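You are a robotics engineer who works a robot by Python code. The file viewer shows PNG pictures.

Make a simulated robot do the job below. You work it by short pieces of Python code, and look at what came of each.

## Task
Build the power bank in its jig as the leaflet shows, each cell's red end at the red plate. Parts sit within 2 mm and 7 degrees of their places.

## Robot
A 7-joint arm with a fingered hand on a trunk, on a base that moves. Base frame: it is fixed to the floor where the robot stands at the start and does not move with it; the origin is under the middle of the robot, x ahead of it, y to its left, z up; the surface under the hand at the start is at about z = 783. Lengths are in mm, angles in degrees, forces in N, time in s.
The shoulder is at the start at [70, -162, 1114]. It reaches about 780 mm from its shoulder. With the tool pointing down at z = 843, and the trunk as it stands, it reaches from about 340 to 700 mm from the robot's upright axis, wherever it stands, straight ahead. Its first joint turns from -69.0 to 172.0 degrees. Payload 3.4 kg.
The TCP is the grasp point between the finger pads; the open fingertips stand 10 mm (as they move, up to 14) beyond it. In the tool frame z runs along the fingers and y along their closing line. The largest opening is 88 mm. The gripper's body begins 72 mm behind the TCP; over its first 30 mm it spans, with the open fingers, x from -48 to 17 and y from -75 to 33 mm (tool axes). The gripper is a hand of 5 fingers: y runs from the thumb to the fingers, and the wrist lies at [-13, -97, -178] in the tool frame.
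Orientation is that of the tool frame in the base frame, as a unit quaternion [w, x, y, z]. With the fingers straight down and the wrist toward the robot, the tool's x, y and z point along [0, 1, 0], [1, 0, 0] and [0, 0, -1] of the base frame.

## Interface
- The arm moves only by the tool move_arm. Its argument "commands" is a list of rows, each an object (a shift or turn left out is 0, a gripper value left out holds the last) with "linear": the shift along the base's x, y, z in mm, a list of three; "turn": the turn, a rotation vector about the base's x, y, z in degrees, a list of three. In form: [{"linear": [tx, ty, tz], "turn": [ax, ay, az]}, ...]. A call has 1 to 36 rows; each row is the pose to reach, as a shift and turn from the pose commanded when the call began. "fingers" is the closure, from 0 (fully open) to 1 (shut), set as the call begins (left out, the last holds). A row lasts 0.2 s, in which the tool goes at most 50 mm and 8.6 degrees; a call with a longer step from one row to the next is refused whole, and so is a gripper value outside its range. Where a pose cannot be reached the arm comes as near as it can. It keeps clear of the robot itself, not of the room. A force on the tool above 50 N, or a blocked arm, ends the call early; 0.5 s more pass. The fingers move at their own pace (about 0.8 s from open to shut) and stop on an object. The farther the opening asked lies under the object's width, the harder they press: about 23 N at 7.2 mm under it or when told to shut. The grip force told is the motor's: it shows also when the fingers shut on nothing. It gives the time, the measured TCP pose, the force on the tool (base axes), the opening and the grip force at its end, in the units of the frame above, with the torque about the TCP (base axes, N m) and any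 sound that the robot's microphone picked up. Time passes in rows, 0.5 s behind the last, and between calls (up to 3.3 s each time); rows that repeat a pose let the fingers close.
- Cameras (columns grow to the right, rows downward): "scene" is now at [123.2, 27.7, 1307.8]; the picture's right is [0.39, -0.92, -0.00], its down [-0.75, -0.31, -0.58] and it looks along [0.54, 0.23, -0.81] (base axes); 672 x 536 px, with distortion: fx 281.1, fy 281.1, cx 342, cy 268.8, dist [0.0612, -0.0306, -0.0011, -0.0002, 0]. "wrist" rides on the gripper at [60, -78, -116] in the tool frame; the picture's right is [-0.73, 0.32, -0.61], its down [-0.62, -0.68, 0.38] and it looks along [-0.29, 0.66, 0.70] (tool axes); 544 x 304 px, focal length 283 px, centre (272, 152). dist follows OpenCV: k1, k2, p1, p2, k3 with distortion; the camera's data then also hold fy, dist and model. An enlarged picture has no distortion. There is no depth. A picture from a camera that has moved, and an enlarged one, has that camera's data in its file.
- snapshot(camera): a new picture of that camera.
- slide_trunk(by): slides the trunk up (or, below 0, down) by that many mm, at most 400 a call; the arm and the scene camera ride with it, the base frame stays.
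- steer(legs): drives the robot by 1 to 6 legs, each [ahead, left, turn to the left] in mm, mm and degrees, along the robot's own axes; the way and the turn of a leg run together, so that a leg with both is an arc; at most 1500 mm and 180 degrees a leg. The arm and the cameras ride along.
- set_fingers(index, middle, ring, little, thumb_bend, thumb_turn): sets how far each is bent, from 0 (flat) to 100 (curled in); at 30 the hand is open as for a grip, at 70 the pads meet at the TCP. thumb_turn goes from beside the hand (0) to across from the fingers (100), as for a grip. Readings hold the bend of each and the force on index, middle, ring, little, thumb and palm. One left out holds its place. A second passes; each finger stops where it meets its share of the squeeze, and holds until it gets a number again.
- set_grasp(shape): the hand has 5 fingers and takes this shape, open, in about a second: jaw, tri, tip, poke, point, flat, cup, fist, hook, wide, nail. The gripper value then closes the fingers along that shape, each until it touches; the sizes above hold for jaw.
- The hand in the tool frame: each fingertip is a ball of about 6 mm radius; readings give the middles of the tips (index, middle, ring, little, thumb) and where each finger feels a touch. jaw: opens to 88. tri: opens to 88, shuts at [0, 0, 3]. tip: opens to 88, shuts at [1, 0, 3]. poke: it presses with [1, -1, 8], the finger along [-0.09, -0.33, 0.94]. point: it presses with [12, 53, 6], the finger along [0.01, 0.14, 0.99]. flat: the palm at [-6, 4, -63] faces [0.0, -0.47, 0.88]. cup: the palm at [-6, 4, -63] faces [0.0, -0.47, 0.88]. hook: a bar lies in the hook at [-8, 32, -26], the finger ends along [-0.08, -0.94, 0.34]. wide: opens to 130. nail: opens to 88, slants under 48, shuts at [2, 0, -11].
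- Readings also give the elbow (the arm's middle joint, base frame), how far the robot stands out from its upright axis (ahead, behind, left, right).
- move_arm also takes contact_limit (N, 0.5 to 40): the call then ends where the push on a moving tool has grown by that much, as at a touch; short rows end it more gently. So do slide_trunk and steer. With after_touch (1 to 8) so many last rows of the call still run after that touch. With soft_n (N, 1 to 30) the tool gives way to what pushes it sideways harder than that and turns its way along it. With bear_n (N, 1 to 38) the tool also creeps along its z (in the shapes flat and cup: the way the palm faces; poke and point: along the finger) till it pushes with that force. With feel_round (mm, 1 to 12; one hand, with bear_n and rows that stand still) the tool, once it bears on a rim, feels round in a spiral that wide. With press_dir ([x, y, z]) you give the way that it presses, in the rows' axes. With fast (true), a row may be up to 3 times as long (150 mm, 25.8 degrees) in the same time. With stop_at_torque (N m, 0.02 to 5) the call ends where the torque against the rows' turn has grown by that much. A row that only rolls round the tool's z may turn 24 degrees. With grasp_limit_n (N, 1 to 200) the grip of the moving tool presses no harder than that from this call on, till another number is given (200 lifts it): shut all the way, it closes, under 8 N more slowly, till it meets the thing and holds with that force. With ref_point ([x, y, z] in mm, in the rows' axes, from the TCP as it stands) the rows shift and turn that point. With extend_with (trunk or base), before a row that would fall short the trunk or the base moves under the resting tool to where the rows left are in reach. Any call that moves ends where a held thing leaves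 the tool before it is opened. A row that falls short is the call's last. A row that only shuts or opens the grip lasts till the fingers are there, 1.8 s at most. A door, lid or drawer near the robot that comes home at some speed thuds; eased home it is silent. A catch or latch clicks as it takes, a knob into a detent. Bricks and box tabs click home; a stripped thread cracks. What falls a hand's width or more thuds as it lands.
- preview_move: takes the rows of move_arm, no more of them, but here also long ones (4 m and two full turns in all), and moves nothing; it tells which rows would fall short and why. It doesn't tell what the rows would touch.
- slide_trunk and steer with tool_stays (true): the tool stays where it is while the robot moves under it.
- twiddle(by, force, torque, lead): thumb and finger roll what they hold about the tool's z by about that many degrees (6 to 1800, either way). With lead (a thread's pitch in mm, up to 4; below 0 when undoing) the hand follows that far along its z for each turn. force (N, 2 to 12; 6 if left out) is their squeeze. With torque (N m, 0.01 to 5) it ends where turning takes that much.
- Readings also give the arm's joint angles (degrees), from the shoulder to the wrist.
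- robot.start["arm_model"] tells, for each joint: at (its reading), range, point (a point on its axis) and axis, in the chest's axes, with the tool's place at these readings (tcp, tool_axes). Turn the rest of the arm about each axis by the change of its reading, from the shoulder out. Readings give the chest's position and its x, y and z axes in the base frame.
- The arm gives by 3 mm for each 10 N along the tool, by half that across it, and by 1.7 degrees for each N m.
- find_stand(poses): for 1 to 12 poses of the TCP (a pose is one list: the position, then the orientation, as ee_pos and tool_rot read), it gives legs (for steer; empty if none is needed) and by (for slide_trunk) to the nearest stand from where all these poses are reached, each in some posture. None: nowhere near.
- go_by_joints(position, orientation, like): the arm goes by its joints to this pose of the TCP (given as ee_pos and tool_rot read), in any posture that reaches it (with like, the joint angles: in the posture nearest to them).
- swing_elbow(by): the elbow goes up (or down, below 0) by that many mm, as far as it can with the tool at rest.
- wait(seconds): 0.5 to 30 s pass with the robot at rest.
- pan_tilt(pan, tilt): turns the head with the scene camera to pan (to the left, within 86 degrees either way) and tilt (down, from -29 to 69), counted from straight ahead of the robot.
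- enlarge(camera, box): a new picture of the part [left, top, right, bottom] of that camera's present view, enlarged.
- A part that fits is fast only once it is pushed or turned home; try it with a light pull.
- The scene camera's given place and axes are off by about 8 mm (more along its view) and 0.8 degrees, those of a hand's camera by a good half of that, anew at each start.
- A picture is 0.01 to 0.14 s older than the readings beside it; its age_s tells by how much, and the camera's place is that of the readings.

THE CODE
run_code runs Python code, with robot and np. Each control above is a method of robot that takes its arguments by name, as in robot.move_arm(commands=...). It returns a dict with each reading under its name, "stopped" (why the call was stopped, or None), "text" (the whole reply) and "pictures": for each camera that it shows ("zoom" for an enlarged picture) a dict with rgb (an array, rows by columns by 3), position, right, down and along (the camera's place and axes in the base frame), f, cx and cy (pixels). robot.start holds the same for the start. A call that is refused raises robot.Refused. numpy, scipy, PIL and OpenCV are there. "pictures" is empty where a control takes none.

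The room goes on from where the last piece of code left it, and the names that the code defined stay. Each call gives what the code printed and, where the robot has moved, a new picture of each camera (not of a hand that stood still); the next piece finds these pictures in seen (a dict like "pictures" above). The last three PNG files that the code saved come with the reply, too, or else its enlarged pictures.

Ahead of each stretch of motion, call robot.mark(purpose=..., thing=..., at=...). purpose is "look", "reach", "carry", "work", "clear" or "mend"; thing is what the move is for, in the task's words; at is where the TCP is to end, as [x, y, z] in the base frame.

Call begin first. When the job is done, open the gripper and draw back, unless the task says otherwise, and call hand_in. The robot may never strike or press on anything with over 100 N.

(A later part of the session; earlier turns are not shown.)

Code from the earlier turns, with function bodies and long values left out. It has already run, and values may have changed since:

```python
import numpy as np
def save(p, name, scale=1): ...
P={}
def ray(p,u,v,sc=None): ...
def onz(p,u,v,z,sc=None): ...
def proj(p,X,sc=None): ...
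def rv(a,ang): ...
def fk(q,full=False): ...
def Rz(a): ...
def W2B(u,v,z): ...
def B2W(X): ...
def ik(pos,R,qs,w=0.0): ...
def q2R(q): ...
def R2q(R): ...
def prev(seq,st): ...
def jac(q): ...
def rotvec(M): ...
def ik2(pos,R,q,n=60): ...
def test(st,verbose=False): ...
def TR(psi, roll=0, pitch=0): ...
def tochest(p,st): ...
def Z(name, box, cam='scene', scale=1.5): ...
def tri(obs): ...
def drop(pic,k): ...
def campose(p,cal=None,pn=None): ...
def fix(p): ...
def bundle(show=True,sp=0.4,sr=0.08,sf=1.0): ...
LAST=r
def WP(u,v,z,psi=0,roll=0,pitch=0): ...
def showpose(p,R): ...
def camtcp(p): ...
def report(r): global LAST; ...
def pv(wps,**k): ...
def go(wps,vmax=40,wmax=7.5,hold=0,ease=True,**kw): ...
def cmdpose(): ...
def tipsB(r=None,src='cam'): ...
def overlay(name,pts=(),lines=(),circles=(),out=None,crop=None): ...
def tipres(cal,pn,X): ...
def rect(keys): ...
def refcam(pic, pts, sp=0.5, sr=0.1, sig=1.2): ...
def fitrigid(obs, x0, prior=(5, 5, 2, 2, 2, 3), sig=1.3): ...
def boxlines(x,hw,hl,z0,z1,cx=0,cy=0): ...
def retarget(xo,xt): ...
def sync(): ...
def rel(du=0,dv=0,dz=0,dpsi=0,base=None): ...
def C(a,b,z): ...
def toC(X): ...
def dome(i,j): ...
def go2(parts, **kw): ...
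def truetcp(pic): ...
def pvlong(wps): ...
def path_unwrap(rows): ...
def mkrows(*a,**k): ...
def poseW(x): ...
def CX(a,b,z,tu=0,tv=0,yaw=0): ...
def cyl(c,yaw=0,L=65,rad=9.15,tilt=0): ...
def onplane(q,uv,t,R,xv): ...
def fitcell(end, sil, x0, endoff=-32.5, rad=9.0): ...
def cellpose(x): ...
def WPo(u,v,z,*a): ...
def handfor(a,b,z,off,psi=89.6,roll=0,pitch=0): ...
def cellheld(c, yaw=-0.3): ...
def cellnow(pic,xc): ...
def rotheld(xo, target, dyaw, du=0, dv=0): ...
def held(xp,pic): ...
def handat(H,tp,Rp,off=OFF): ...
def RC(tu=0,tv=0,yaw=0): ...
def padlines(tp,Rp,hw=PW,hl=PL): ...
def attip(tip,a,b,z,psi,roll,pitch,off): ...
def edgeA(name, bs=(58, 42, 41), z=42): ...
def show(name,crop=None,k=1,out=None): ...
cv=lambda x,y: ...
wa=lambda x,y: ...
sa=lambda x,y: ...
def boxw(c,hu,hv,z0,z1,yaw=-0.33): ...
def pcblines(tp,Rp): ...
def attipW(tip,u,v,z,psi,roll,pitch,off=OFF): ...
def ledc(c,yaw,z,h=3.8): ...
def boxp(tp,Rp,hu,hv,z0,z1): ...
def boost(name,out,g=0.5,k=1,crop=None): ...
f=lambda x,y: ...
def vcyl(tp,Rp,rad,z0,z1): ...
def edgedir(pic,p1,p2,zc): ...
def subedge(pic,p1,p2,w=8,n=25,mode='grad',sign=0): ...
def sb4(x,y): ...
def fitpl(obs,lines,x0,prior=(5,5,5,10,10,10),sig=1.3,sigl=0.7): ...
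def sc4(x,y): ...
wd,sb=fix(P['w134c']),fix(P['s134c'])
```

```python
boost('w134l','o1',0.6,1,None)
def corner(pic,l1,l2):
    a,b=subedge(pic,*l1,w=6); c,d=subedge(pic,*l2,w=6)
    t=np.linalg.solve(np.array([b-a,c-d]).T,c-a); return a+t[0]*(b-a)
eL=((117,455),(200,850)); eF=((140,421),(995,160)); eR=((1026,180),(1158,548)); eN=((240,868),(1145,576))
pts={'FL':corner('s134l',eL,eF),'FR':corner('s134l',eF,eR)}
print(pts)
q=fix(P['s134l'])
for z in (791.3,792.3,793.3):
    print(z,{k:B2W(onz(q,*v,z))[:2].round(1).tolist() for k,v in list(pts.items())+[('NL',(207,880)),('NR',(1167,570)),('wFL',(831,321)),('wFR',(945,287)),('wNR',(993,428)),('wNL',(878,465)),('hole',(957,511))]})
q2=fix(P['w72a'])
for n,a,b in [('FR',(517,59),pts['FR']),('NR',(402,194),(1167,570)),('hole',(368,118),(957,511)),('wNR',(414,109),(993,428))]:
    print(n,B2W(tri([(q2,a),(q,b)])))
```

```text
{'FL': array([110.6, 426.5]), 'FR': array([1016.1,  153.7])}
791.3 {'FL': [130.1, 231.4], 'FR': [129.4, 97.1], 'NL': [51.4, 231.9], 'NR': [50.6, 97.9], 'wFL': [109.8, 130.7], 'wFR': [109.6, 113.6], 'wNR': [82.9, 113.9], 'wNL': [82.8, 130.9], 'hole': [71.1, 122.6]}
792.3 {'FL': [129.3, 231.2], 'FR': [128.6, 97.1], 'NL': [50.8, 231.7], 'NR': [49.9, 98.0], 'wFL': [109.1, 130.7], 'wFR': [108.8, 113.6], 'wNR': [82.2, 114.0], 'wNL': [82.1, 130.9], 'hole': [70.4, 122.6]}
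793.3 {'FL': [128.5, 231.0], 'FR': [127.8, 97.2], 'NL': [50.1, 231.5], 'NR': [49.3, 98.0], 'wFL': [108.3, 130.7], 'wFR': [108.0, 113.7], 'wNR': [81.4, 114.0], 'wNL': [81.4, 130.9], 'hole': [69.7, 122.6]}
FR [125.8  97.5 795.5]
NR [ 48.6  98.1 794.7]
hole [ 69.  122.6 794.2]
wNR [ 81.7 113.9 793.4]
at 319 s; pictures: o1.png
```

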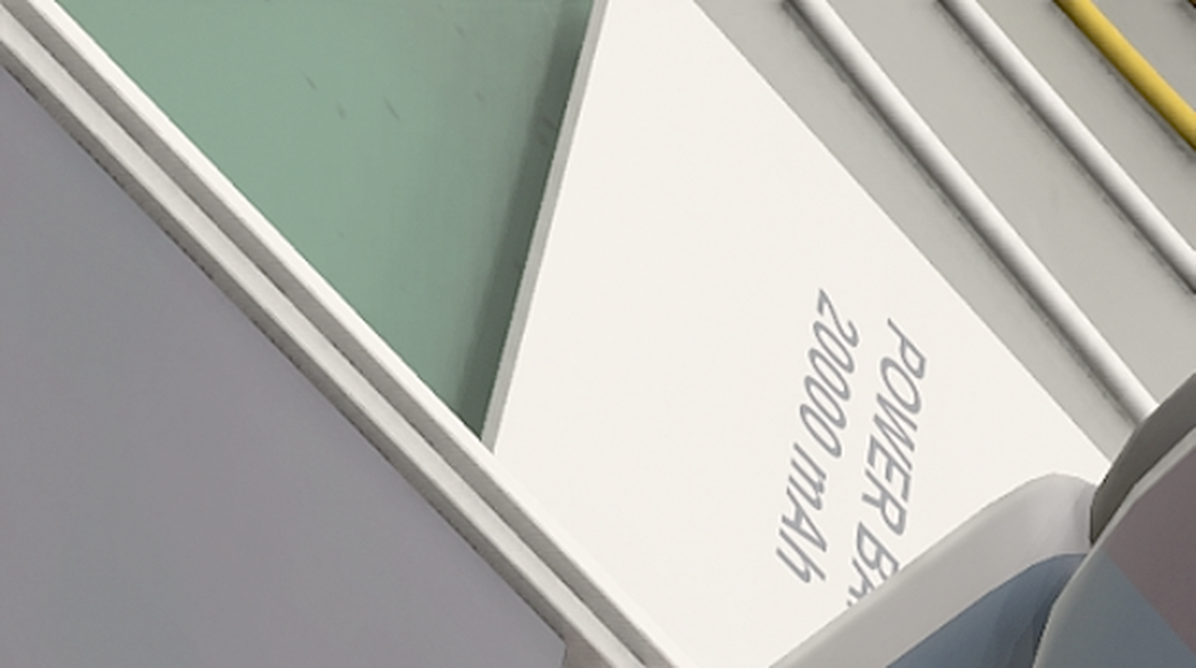

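```python
robot.mark(purpose='clear',thing='port plate',at=[float(x) for x in rel(0,0,22)[0]])
r=go2([([rel(0,0,22)],dict(vmax=11,wmax=5,ease=False))])
robot.mark(purpose='reach',thing='lid',at=[float(x) for x in WPo(89.3,164.5,795)[0]])
wps=[WP(12,-35,885,74,-1.5,-4),WP(55,80,880,28,-0.5,-2),WP(86,155,845,3,0,-1),WPo(89.3,164.5,816,-0.3,0,-1)]
pv(wps,vmax=32,wmax=7.5)
r=go2([(wps,dict(vmax=32,wmax=7.5,ease=True,hold=1))],fingers=0.0)
Z('w135a',[120,90,440,304],'wrist',2.3)
Z('s135l',[222,238,308,302],'scene',1.9)
```

```text
t 320.2 stopped: None
 cmd  [ -0.6 -68.8 864.6  90.2  -2.   -5. ]
 read [ -0.  -68.4 863.7  89.8  -2.   -5.2]
 cam  [ -0.8 -70.3 863.   89.9  -2.1  -5.4]
 F(work) [ 0.6 -0.3  0.2] gap 0.0 grip 5.5 ff [0.0, 0.0, 0.0, 0.0, 0.0, 0.0] q [79.2, 66.6, -92.2, 102.0, 123.9, -60.4, -75.4] chest z 1115.8
 tips [[6.7, 2.2, 3.7], [-8.8, 3.0, 2.1], [-21.2, -5.0, -53.8], [-30.4, -5.0, -58.2], [0.7, -2.7, 1.2]]
 > joints allow a turn about the tool's z of: [190.0, -120.0]
15 rows: every row is in reach
t 324.3 stopped: None
 cmd  [ 89.9 165.7 816.   -0.3  -0.   -1. ]
 read [ 88.8 164.6 817.3  -0.3   0.1  -1.1]
 cam  [ 88.8 165.3 815.6  -0.2   0.2  -1.3]
 F(work) [ 0.  -0.5  0.4] gap 83.6 grip 0.2 ff [0.1, 0.1, 0.0, 0.1, 0.0, 0.0] q [84.4, 16.6, -109.3, 107.3, 38.2, -74.1, 99.7] chest z 1117.7
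 tips [[7.4, 49.0, 2.3], [-6.6, 49.8, 2.4], [-21.4, -6.3, -47.0], [-31.3, -6.3, -52.5], [0.4, -50.3, 1.3]]
 > joints allow a turn about the tool's z of: [90.0, -60.0]
at 324 s; pictures: scene, wrist, w135a.png, s135l.png
```

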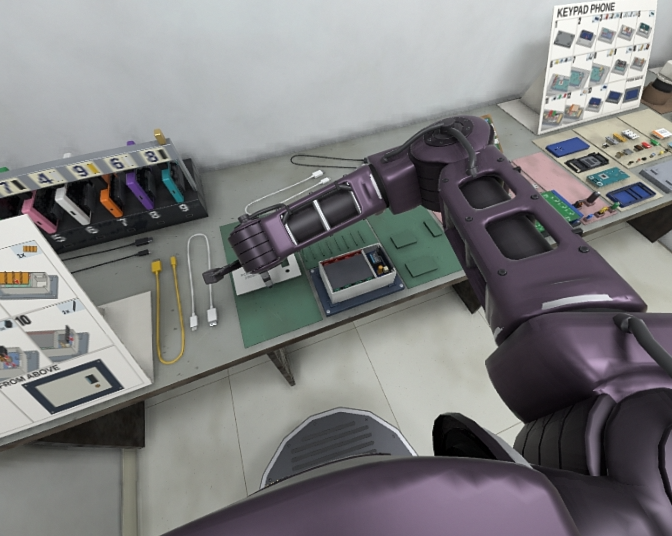

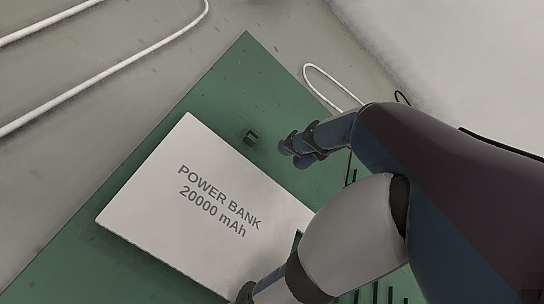

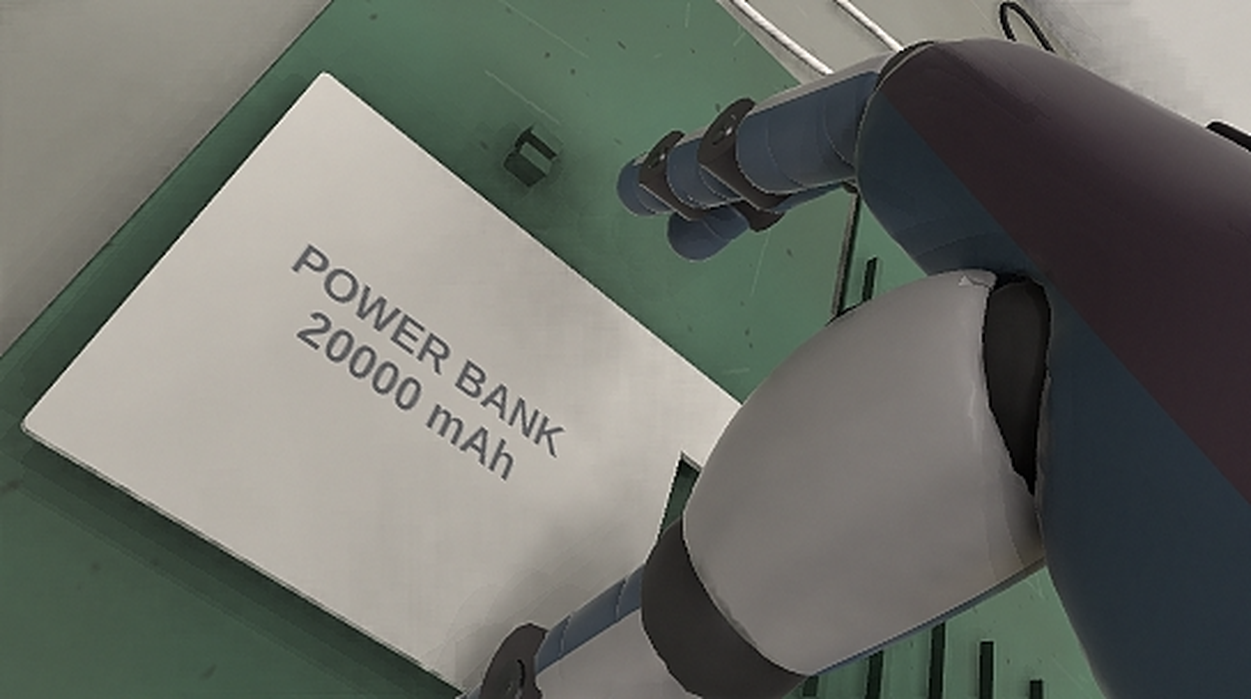

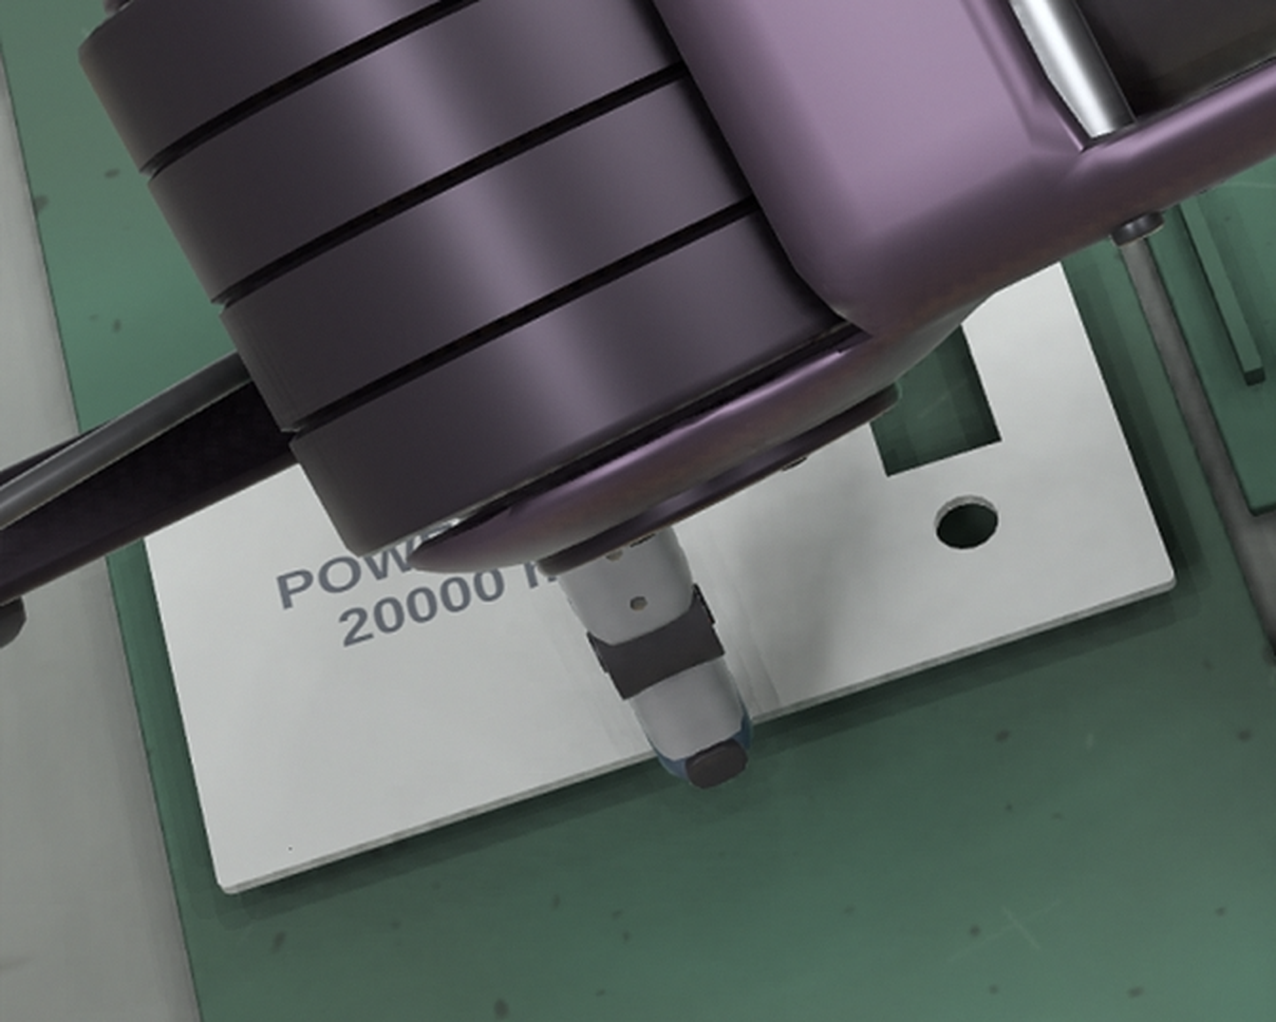

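```python
LA,LB=39.0,67.05
def lidlines(pic,left=None,far=None,near=None,right=None,nearb=None,w=5):
    o=[]
    if left: o.append((pic,(LA,LB,0),(-LA,LB,0),subedge(pic,*left,w=w)))
    if far: o.append((pic,(LA,LB,0),(LA,-LB,0),subedge(pic,*far,w=w)))
    if near: o.append((pic,(-LA,LB,0),(-LA,-LB,0),subedge(pic,*near,w=3)))
    if nearb: o.append((pic,(-LA,LB,-2),(-LA,-LB,-2),subedge(pic,*nearb,w=3)))
    if right: o.append((pic,(LA,-LB,0),(-LA,-LB,0),subedge(pic,*right,w=w)))
    return o
Z('w135b',[90,195,250,304],'wrist',2.2)
ln=lidlines('w135a',left=((315,80),(35,408)),far=((338,80),(735,399)),near=((40,434),(440,683)))
xl=fitpl([('w135a',(19.35,-33.7,0),(681,452))],ln,[89.6,164.5,792.5,0,0,-0.3],prior=(5,5,5,0.15,0.15,1))
t,R=truetcp('w135a'); tp,Rp=poseW(xl); print('lid top centre in tool',R.T@(tp-t))
overlay('w135a',lines=boxp(tp,Rp,LA,LB,-2,0),circles=[(t+R@np.array(x),6) for x in [LAST['fingertips'][i] for i in (0,1,4)]],out='o1')
overlay('w135b',lines=boxp(tp,Rp,LA,LB,-2,0),out='o2')
overlay('s135l',lines=boxp(tp,Rp,LA,LB,-2,0),circles=[(t+R@np.array(x),6) for x in [LAST['fingertips'][i] for i in (4,)]],out='o3')
```

```text
fit [ 89.31 165.54 792.59   0.07  -0.14  -0.38] +- [0.12 0.07 0.27 0.12 0.14 0.07] res [ 1.6  2.3  1.3 -1.7  0.3 -1.8 -2.4  4.1]
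lid top centre in tool [ 0.2 -0.1 23. ]
at 324 s; pictures: o1.png, o2.png, o3.png
```

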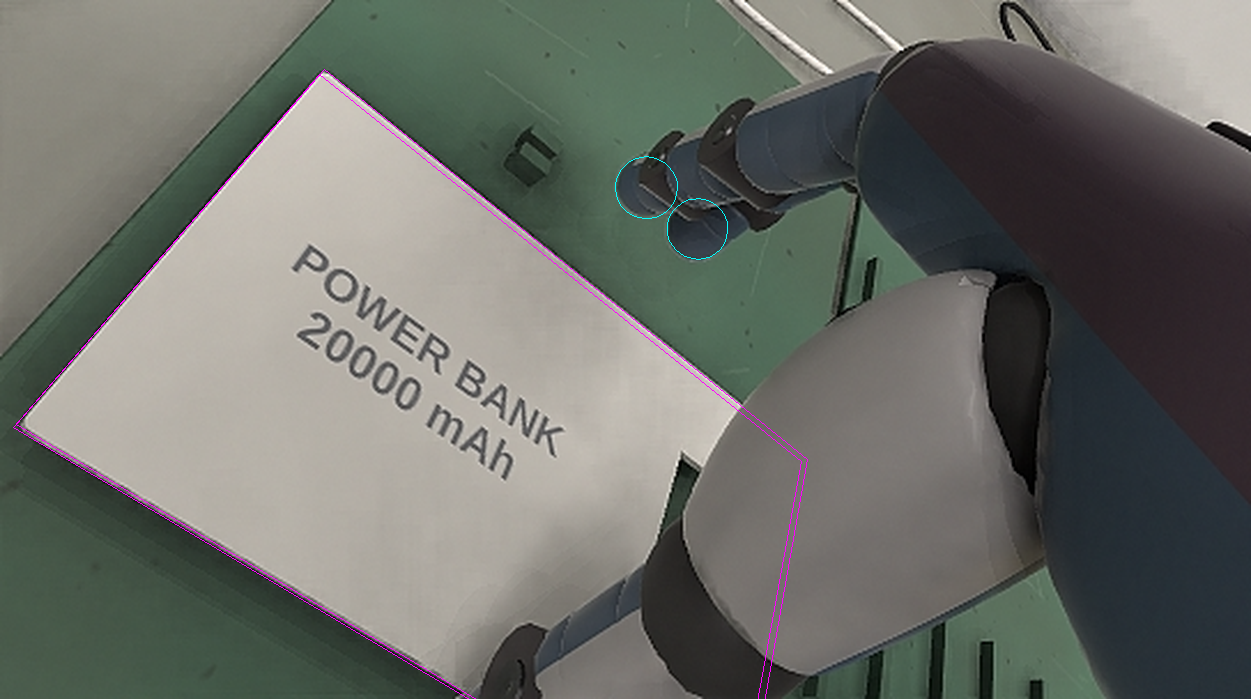

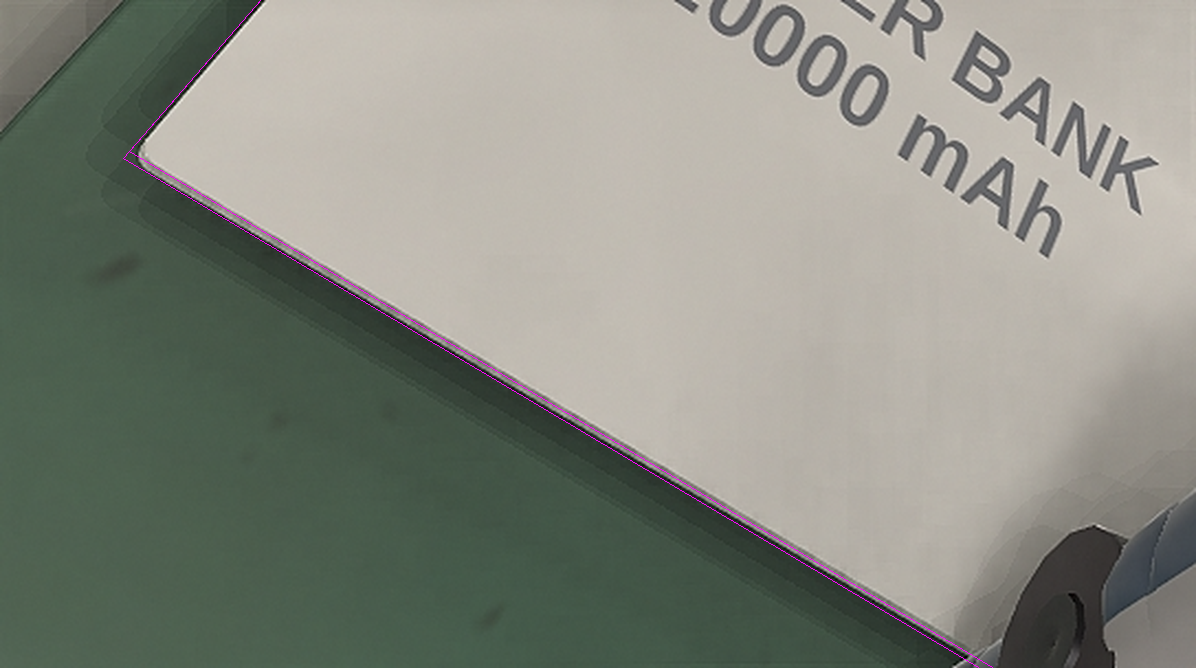

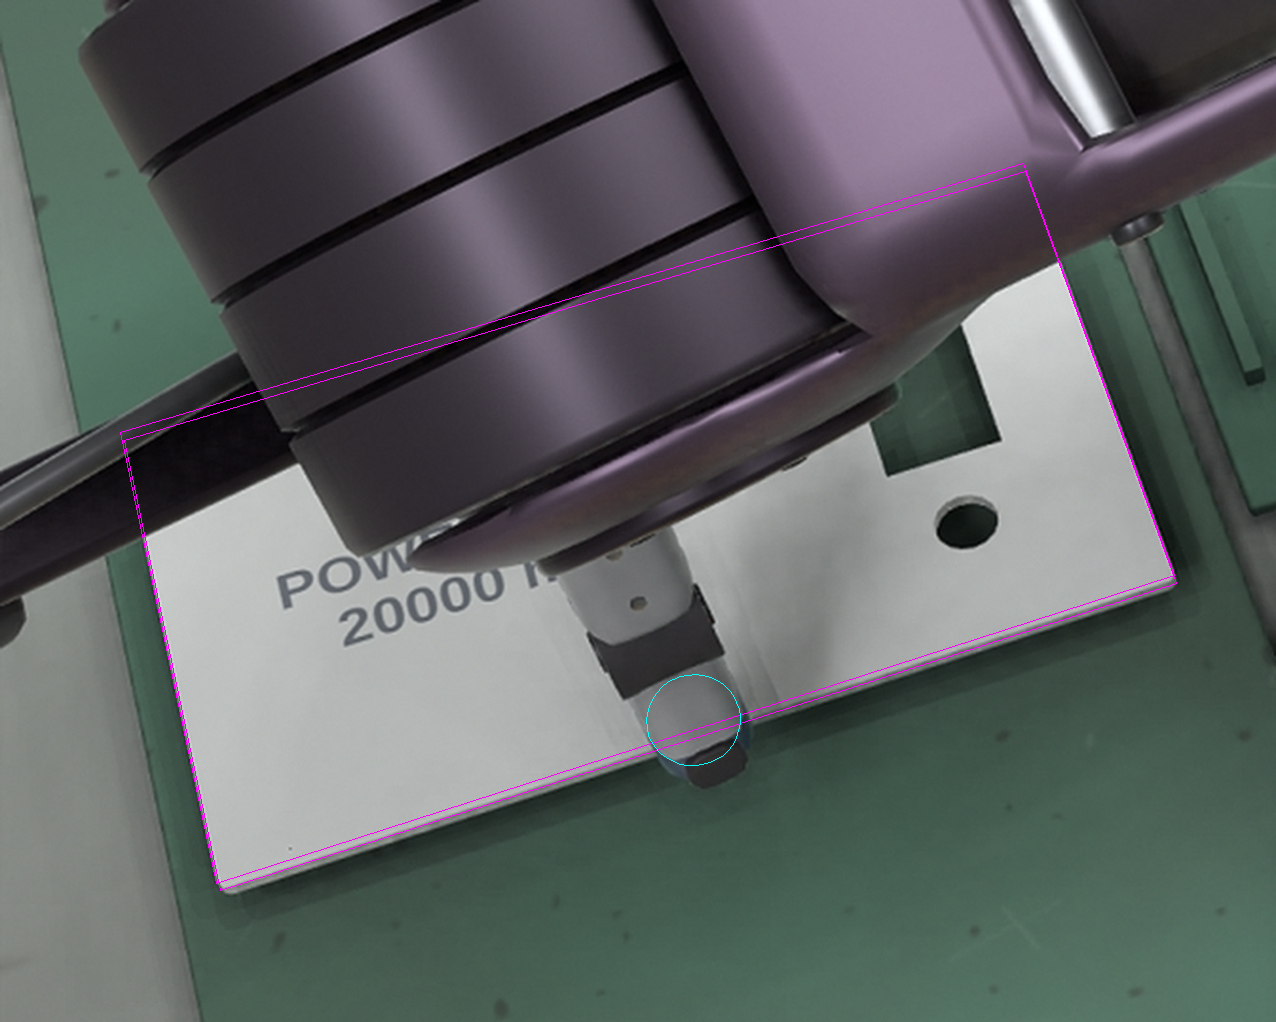

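```python
Z('w135c',[92,205,142,245],'wrist',2.2); Z('w135d',[170,105,220,140],'wrist',2.2)
overlay('w135c',lines=boxp(tp,Rp,LA,LB,-2,0),out='o1'); overlay('w135d',lines=boxp(tp,Rp,LA,LB,-2,0),out='o2')
```

```text
at 324 s; pictures: w135d.png, o1.png, o2.png
```

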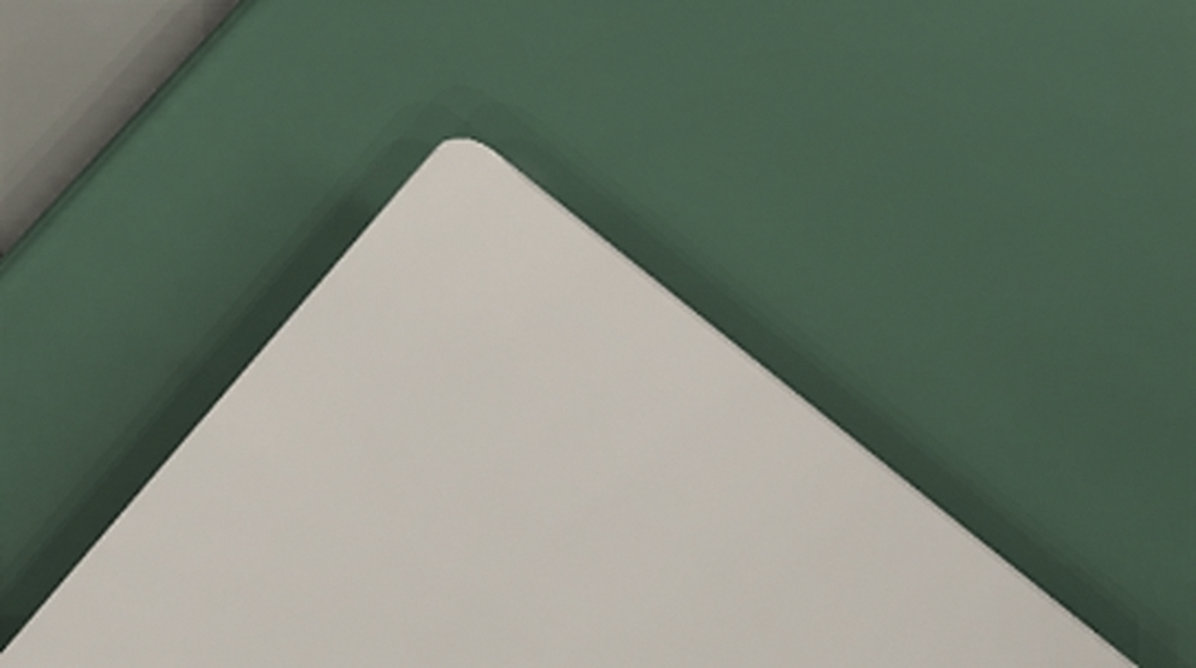

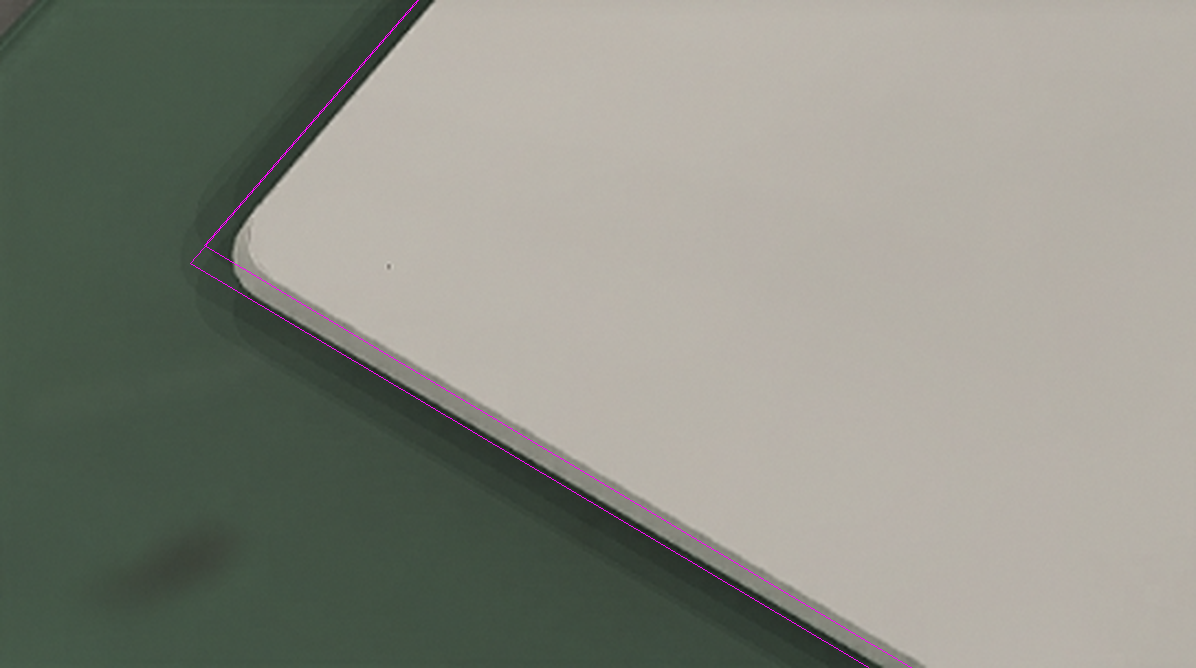

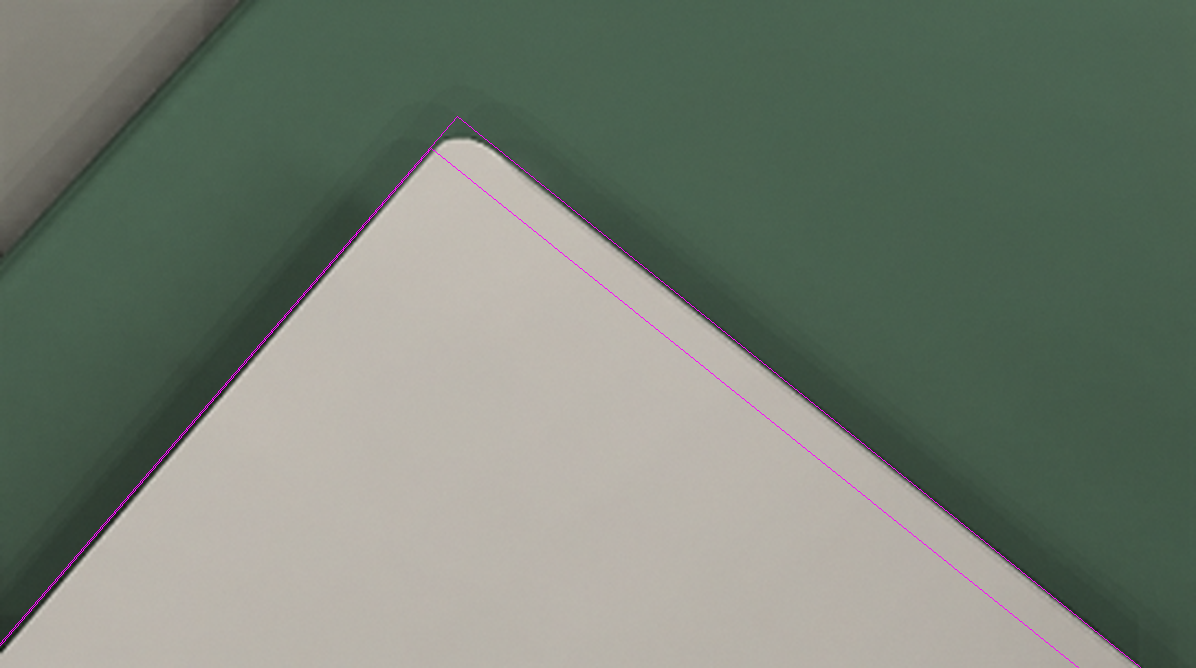

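```python
ln=lidlines('w135c',left=((425,10),(270,190)),nearb=((290,318),(860,657)),w=8)+lidlines('w135d',left=((425,162),(20,630)),far=((510,161),(1120,652)),w=8)
ln+= [('w135c',(-LA,LB,0),(-LA,-LB,0),subedge('w135c',(290,290),(900,652),w=5))]
ln+= lidlines('w135a',far=((560,258),(735,399)))+[('w135b',(-LA,LB,-2),(-LA,-LB,-2),subedge('w135b',(600,443),(940,646),w=3))]
xl=fitpl([],ln,[89.6,164.5,792.5,0,0,-0.3],prior=(5,5,5,0.15,0.15,1),sigl=1.5)
t,R=truetcp('w135a'); tp,Rp=poseW(xl); print('lid top centre in tool',R.T@(tp-t))
print('window FL',Rp.T@(onz(fix(P['w135a']),681,452,tp[2])-tp))
```

```text
fit [ 89.64 165.31 792.38   0.06   0.01  -0.22] +- [0.09 0.02 0.23 0.11 0.15 0.03] res [-0.3 -0.3 -0.1 -0.3  0.4  0.3  0.2 -0.1 -0.  -0.6 -0.3 -0.4  1.4  1.6]
lid top centre in tool [-0.1  0.3 23.3]
window FL [ 19.3 -33.    0. ]
at 324 s; pictures: none, as the robot has not moved
```

```python
r=go2([([rel(0.6,0,-21.0)],dict(vmax=6,wmax=5,ease=True,hold=1))],contact_limit=3)
Z('w136a',[70,70,400,304],'wrist',2.3)
Z('w136c',[60,185,120,235],'wrist',2.2); Z('w136d',[165,85,225,125],'wrist',2.2); Z('w136e',[262,128,332,188],'wrist',2.2)
overlay('w136a',out='o1');overlay('w136c',out='o2');overlay('w136d',out='o3')
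```

```text
t 326.0 stopped: None
 cmd  [ 90.5 165.7 795.   -0.3  -0.   -1. ]
 read [ 90.1 165.5 795.4  -0.3   0.1  -1.1]
 cam  [ 90.4 163.5 793.7  -0.3   0.2  -1.2]
 F(work) [0.1 0.5 0.4] gap 83.6 grip 0.2 ff [0.1, 0.1, 0.0, 0.0, 0.1, 0.0] q [84.3, 15.2, -113.4, 105.0, 36.7, -70.9, 102.4] chest z 1116.6
 tips [[7.4, 49.0, 2.3], [-6.6, 49.8, 2.4], [-21.4, -6.3, -47.0], [-31.3, -6.3, -52.5], [0.4, -50.3, 1.3]]
 > joints allow a turn about the tool's z of: [90.0, -60.0]
at 326 s; pictures: scene, wrist, o1.png, o2.png, o3.png
```

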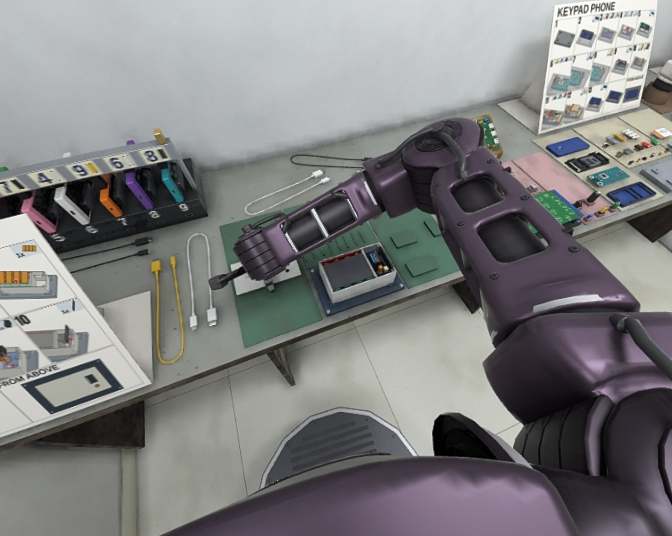

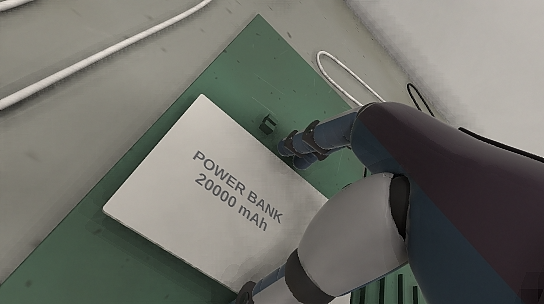

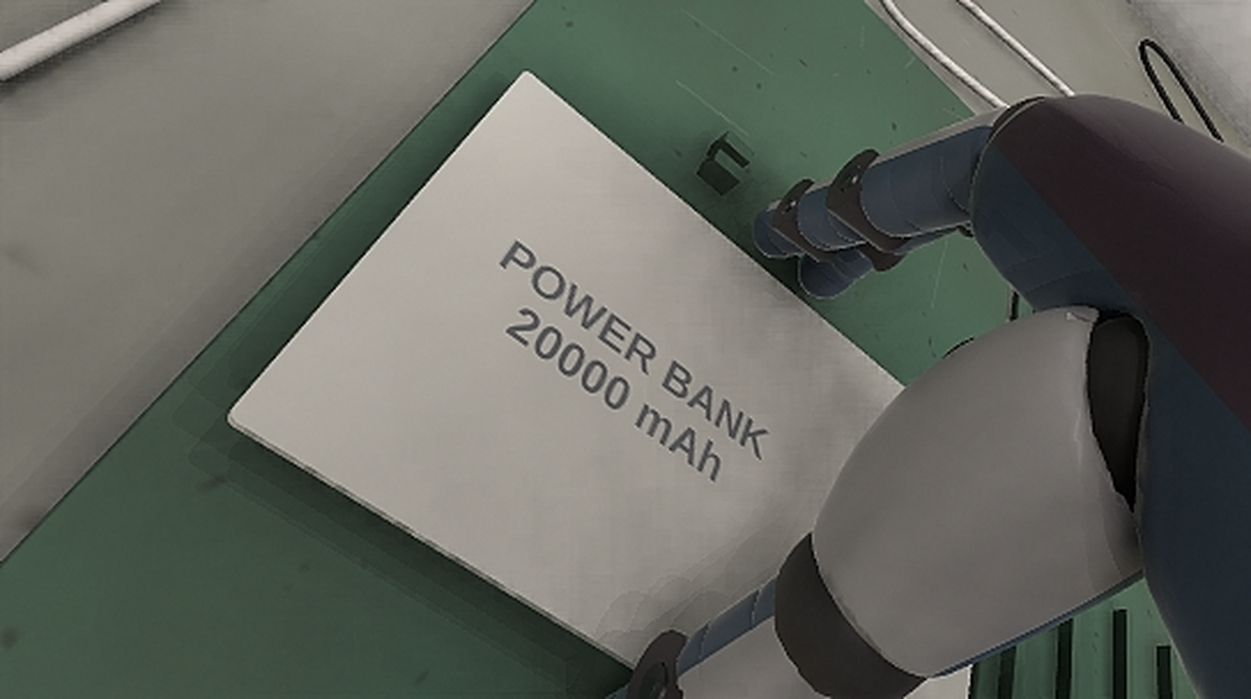

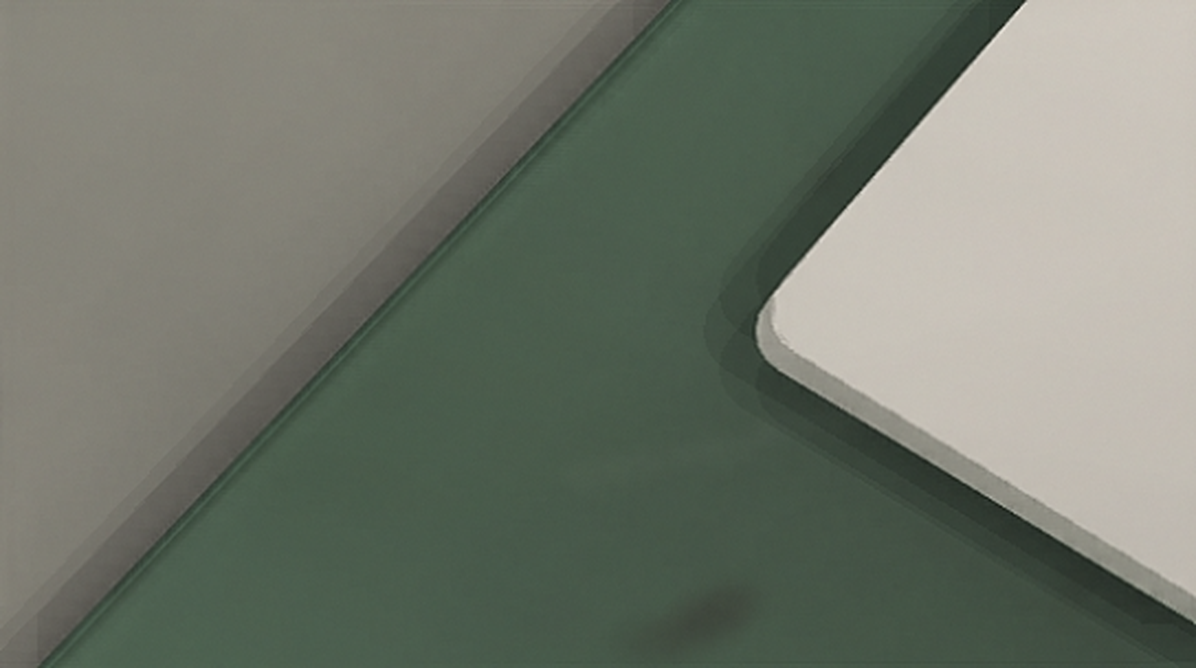

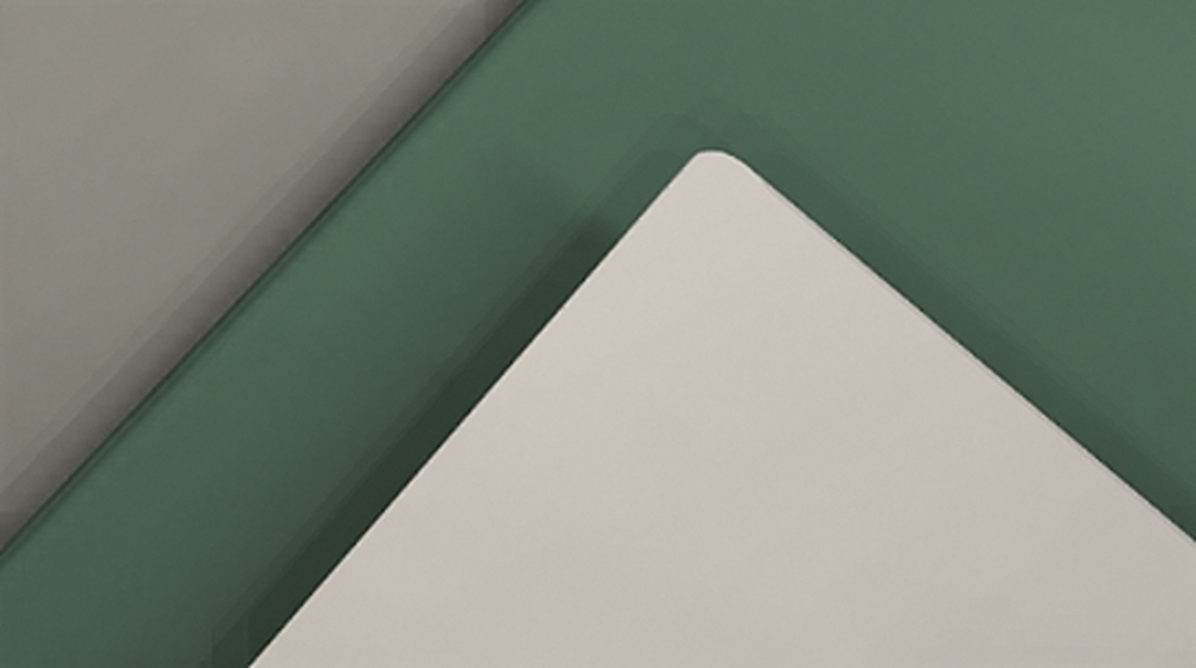

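```python
ln=lidlines('w136c',left=((1015,10),(790,273)),nearb=((800,385),(1180,614)),w=8)+lidlines('w136d',left=((680,172),(262,652)),far=((765,178),(1185,532)),w=8)
ln+= [('w136c',(-LA,LB,0),(-LA,-LB,0),subedge('w136c',(805,361),(1185,591),w=6))]
ln+= lidlines('w136a',far=((700,216),(895,378)))
xl=fitpl([],ln,[89.6,164.5,792.5,0,0,-0.3],prior=(5,5,5,0.15,0.15,1),sigl=1.5)
t,R=truetcp('w136a'); tp,Rp=poseW(xl); print('lid top centre in tool',R.T@(tp-t))
for i in (0,1,4): print('tip in lid frame',Rp.T@(t+R@np.array(LAST['fingertips'][i])-tp))
overlay('w136e',lines=boxp(tp,Rp,LA,LB,-2,0),circles=[(t+R@np.array(x),6) for x in [LAST['fingertips'][i] for i in (0,1,4)]],out='o1')
Z('s136t',[258,276,282,298],'scene',1.6)
overlay('s136t',lines=boxp(tp,Rp,LA,LB,-2,0),circles=[(t+R@np.array(x),6) for x in [LAST['fingertips'][i] for i in (4,)]],out='o2')
```

```text
fit [ 89.53 163.87 791.93  -0.01   0.    -0.34] +- [0.1  0.02 0.23 0.12 0.15 0.04] res [ 0.1 -0.1  0.  -0.  -0.1  0.1  0.1 -0.1 -0.1  0.   0.  -0. ]
lid top centre in tool [ 0.3 -0.9  1.7]
tip in lid frame [49.9  7.1  0.5]
tip in lid frame [50.7 -6.9  0.4]
tip in lid frame [-49.4   0.   -0.6]
at 326 s; pictures: o1.png, s136t.png, o2.png
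```

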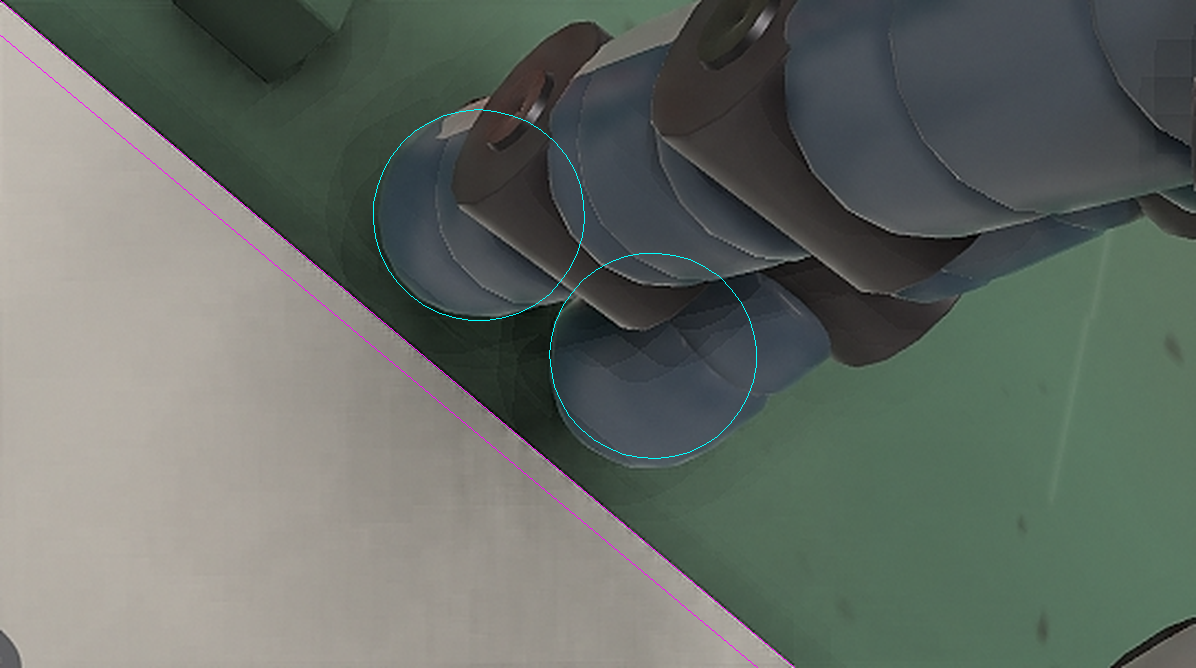

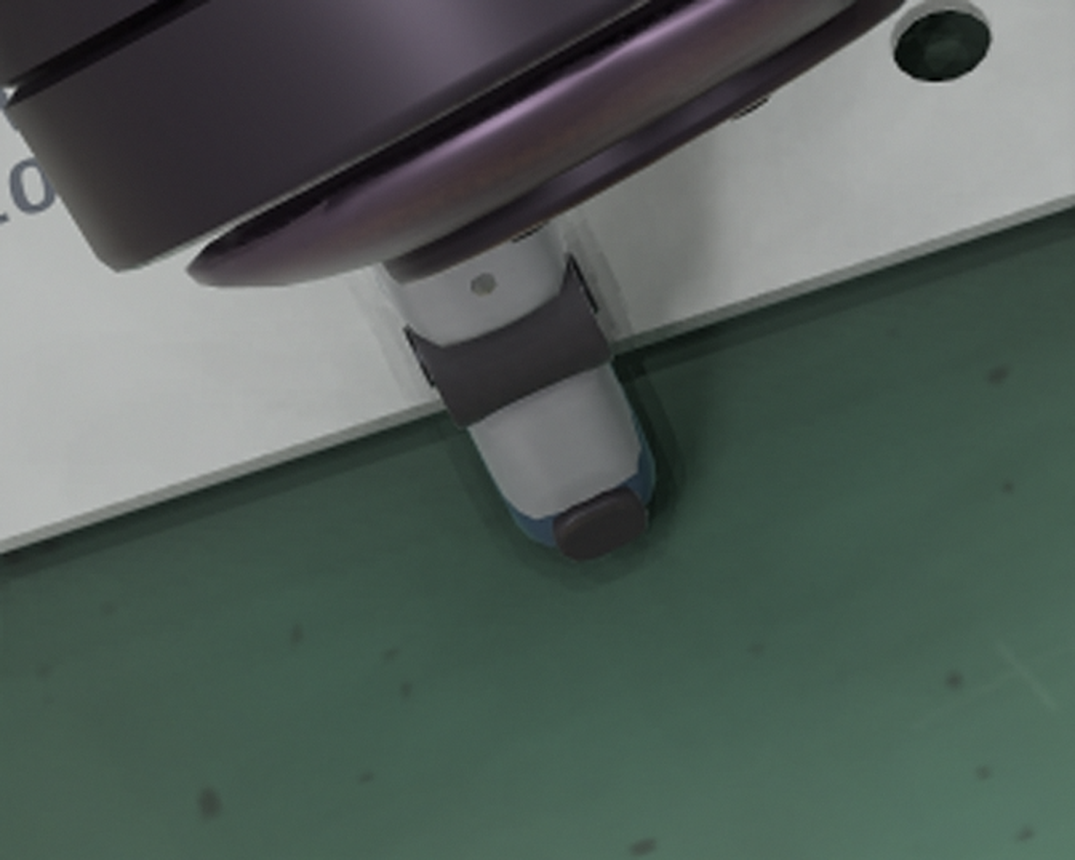

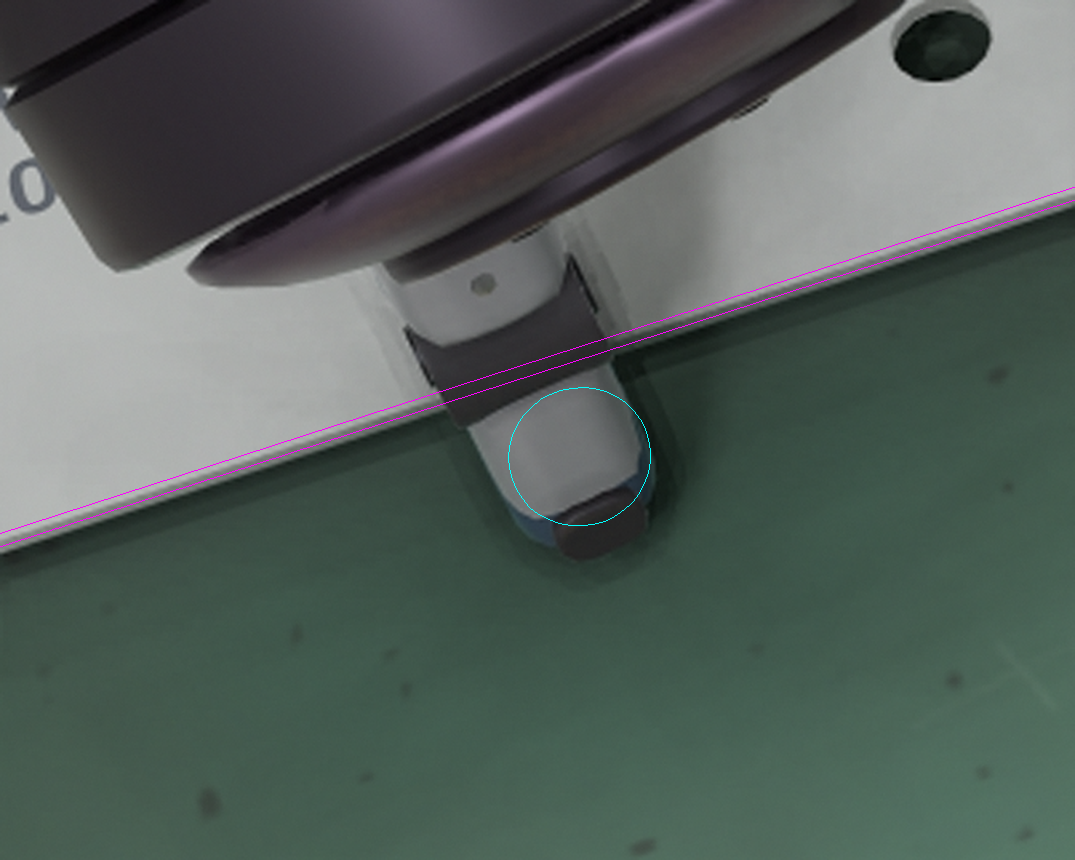

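```python
r=go2([([rel(-0.4,0,-0.2)],dict(vmax=1,wmax=5,ease=False,hold=4))],fingers=0.25,grasp_limit_n=6)
Z('w137a',[70,70,400,304],'wrist',2.3)
Z('w137c',[60,185,120,235],'wrist',2.2); Z('w137d',[165,85,225,125],'wrist',2.2); Z('w137e',[262,128,332,188],'wrist',2.2)
overlay('w137c',out='o2');overlay('w137d',out='o3');overlay('w137e',out='o1')
```

```text
t 327.8 stopped: None
 cmd  [ 90.1 165.7 794.8  -0.3  -0.   -1. ]
 read [ 90.2 165.4 795.4  -0.3   0.1  -1.1]
 cam  [ 90.3 163.5 793.7  -0.3   0.2  -1.2]
 F(work) [-0.4 -0.   0.4] gap 74.0 grip 5.9 ff [2.8, 2.7, 0.0, 0.0, 5.6, 0.1] q [84.3, 15.2, -113.4, 105.0, 36.7, -70.9, 102.4] chest z 1116.6
 tips [[6.6, 43.1, 3.1], [-7.7, 43.6, 2.2], [-20.6, -6.5, -52.6], [-31.3, -5.0, -57.6], [-0.8, -44.3, 3.2]]
 > mean force: [-0.14, 0.34, -0.2]
 > touch: [[7.6, 39.3, 2.8], [-7.2, 38.7, 2.8], -, -, [-0.2, -39.2, 2.0]]
 > joints allow a turn about the tool's z of: [90.0, -60.0]
at 328 s; pictures: scene, wrist, o2.png, o3.png, o1.png
```

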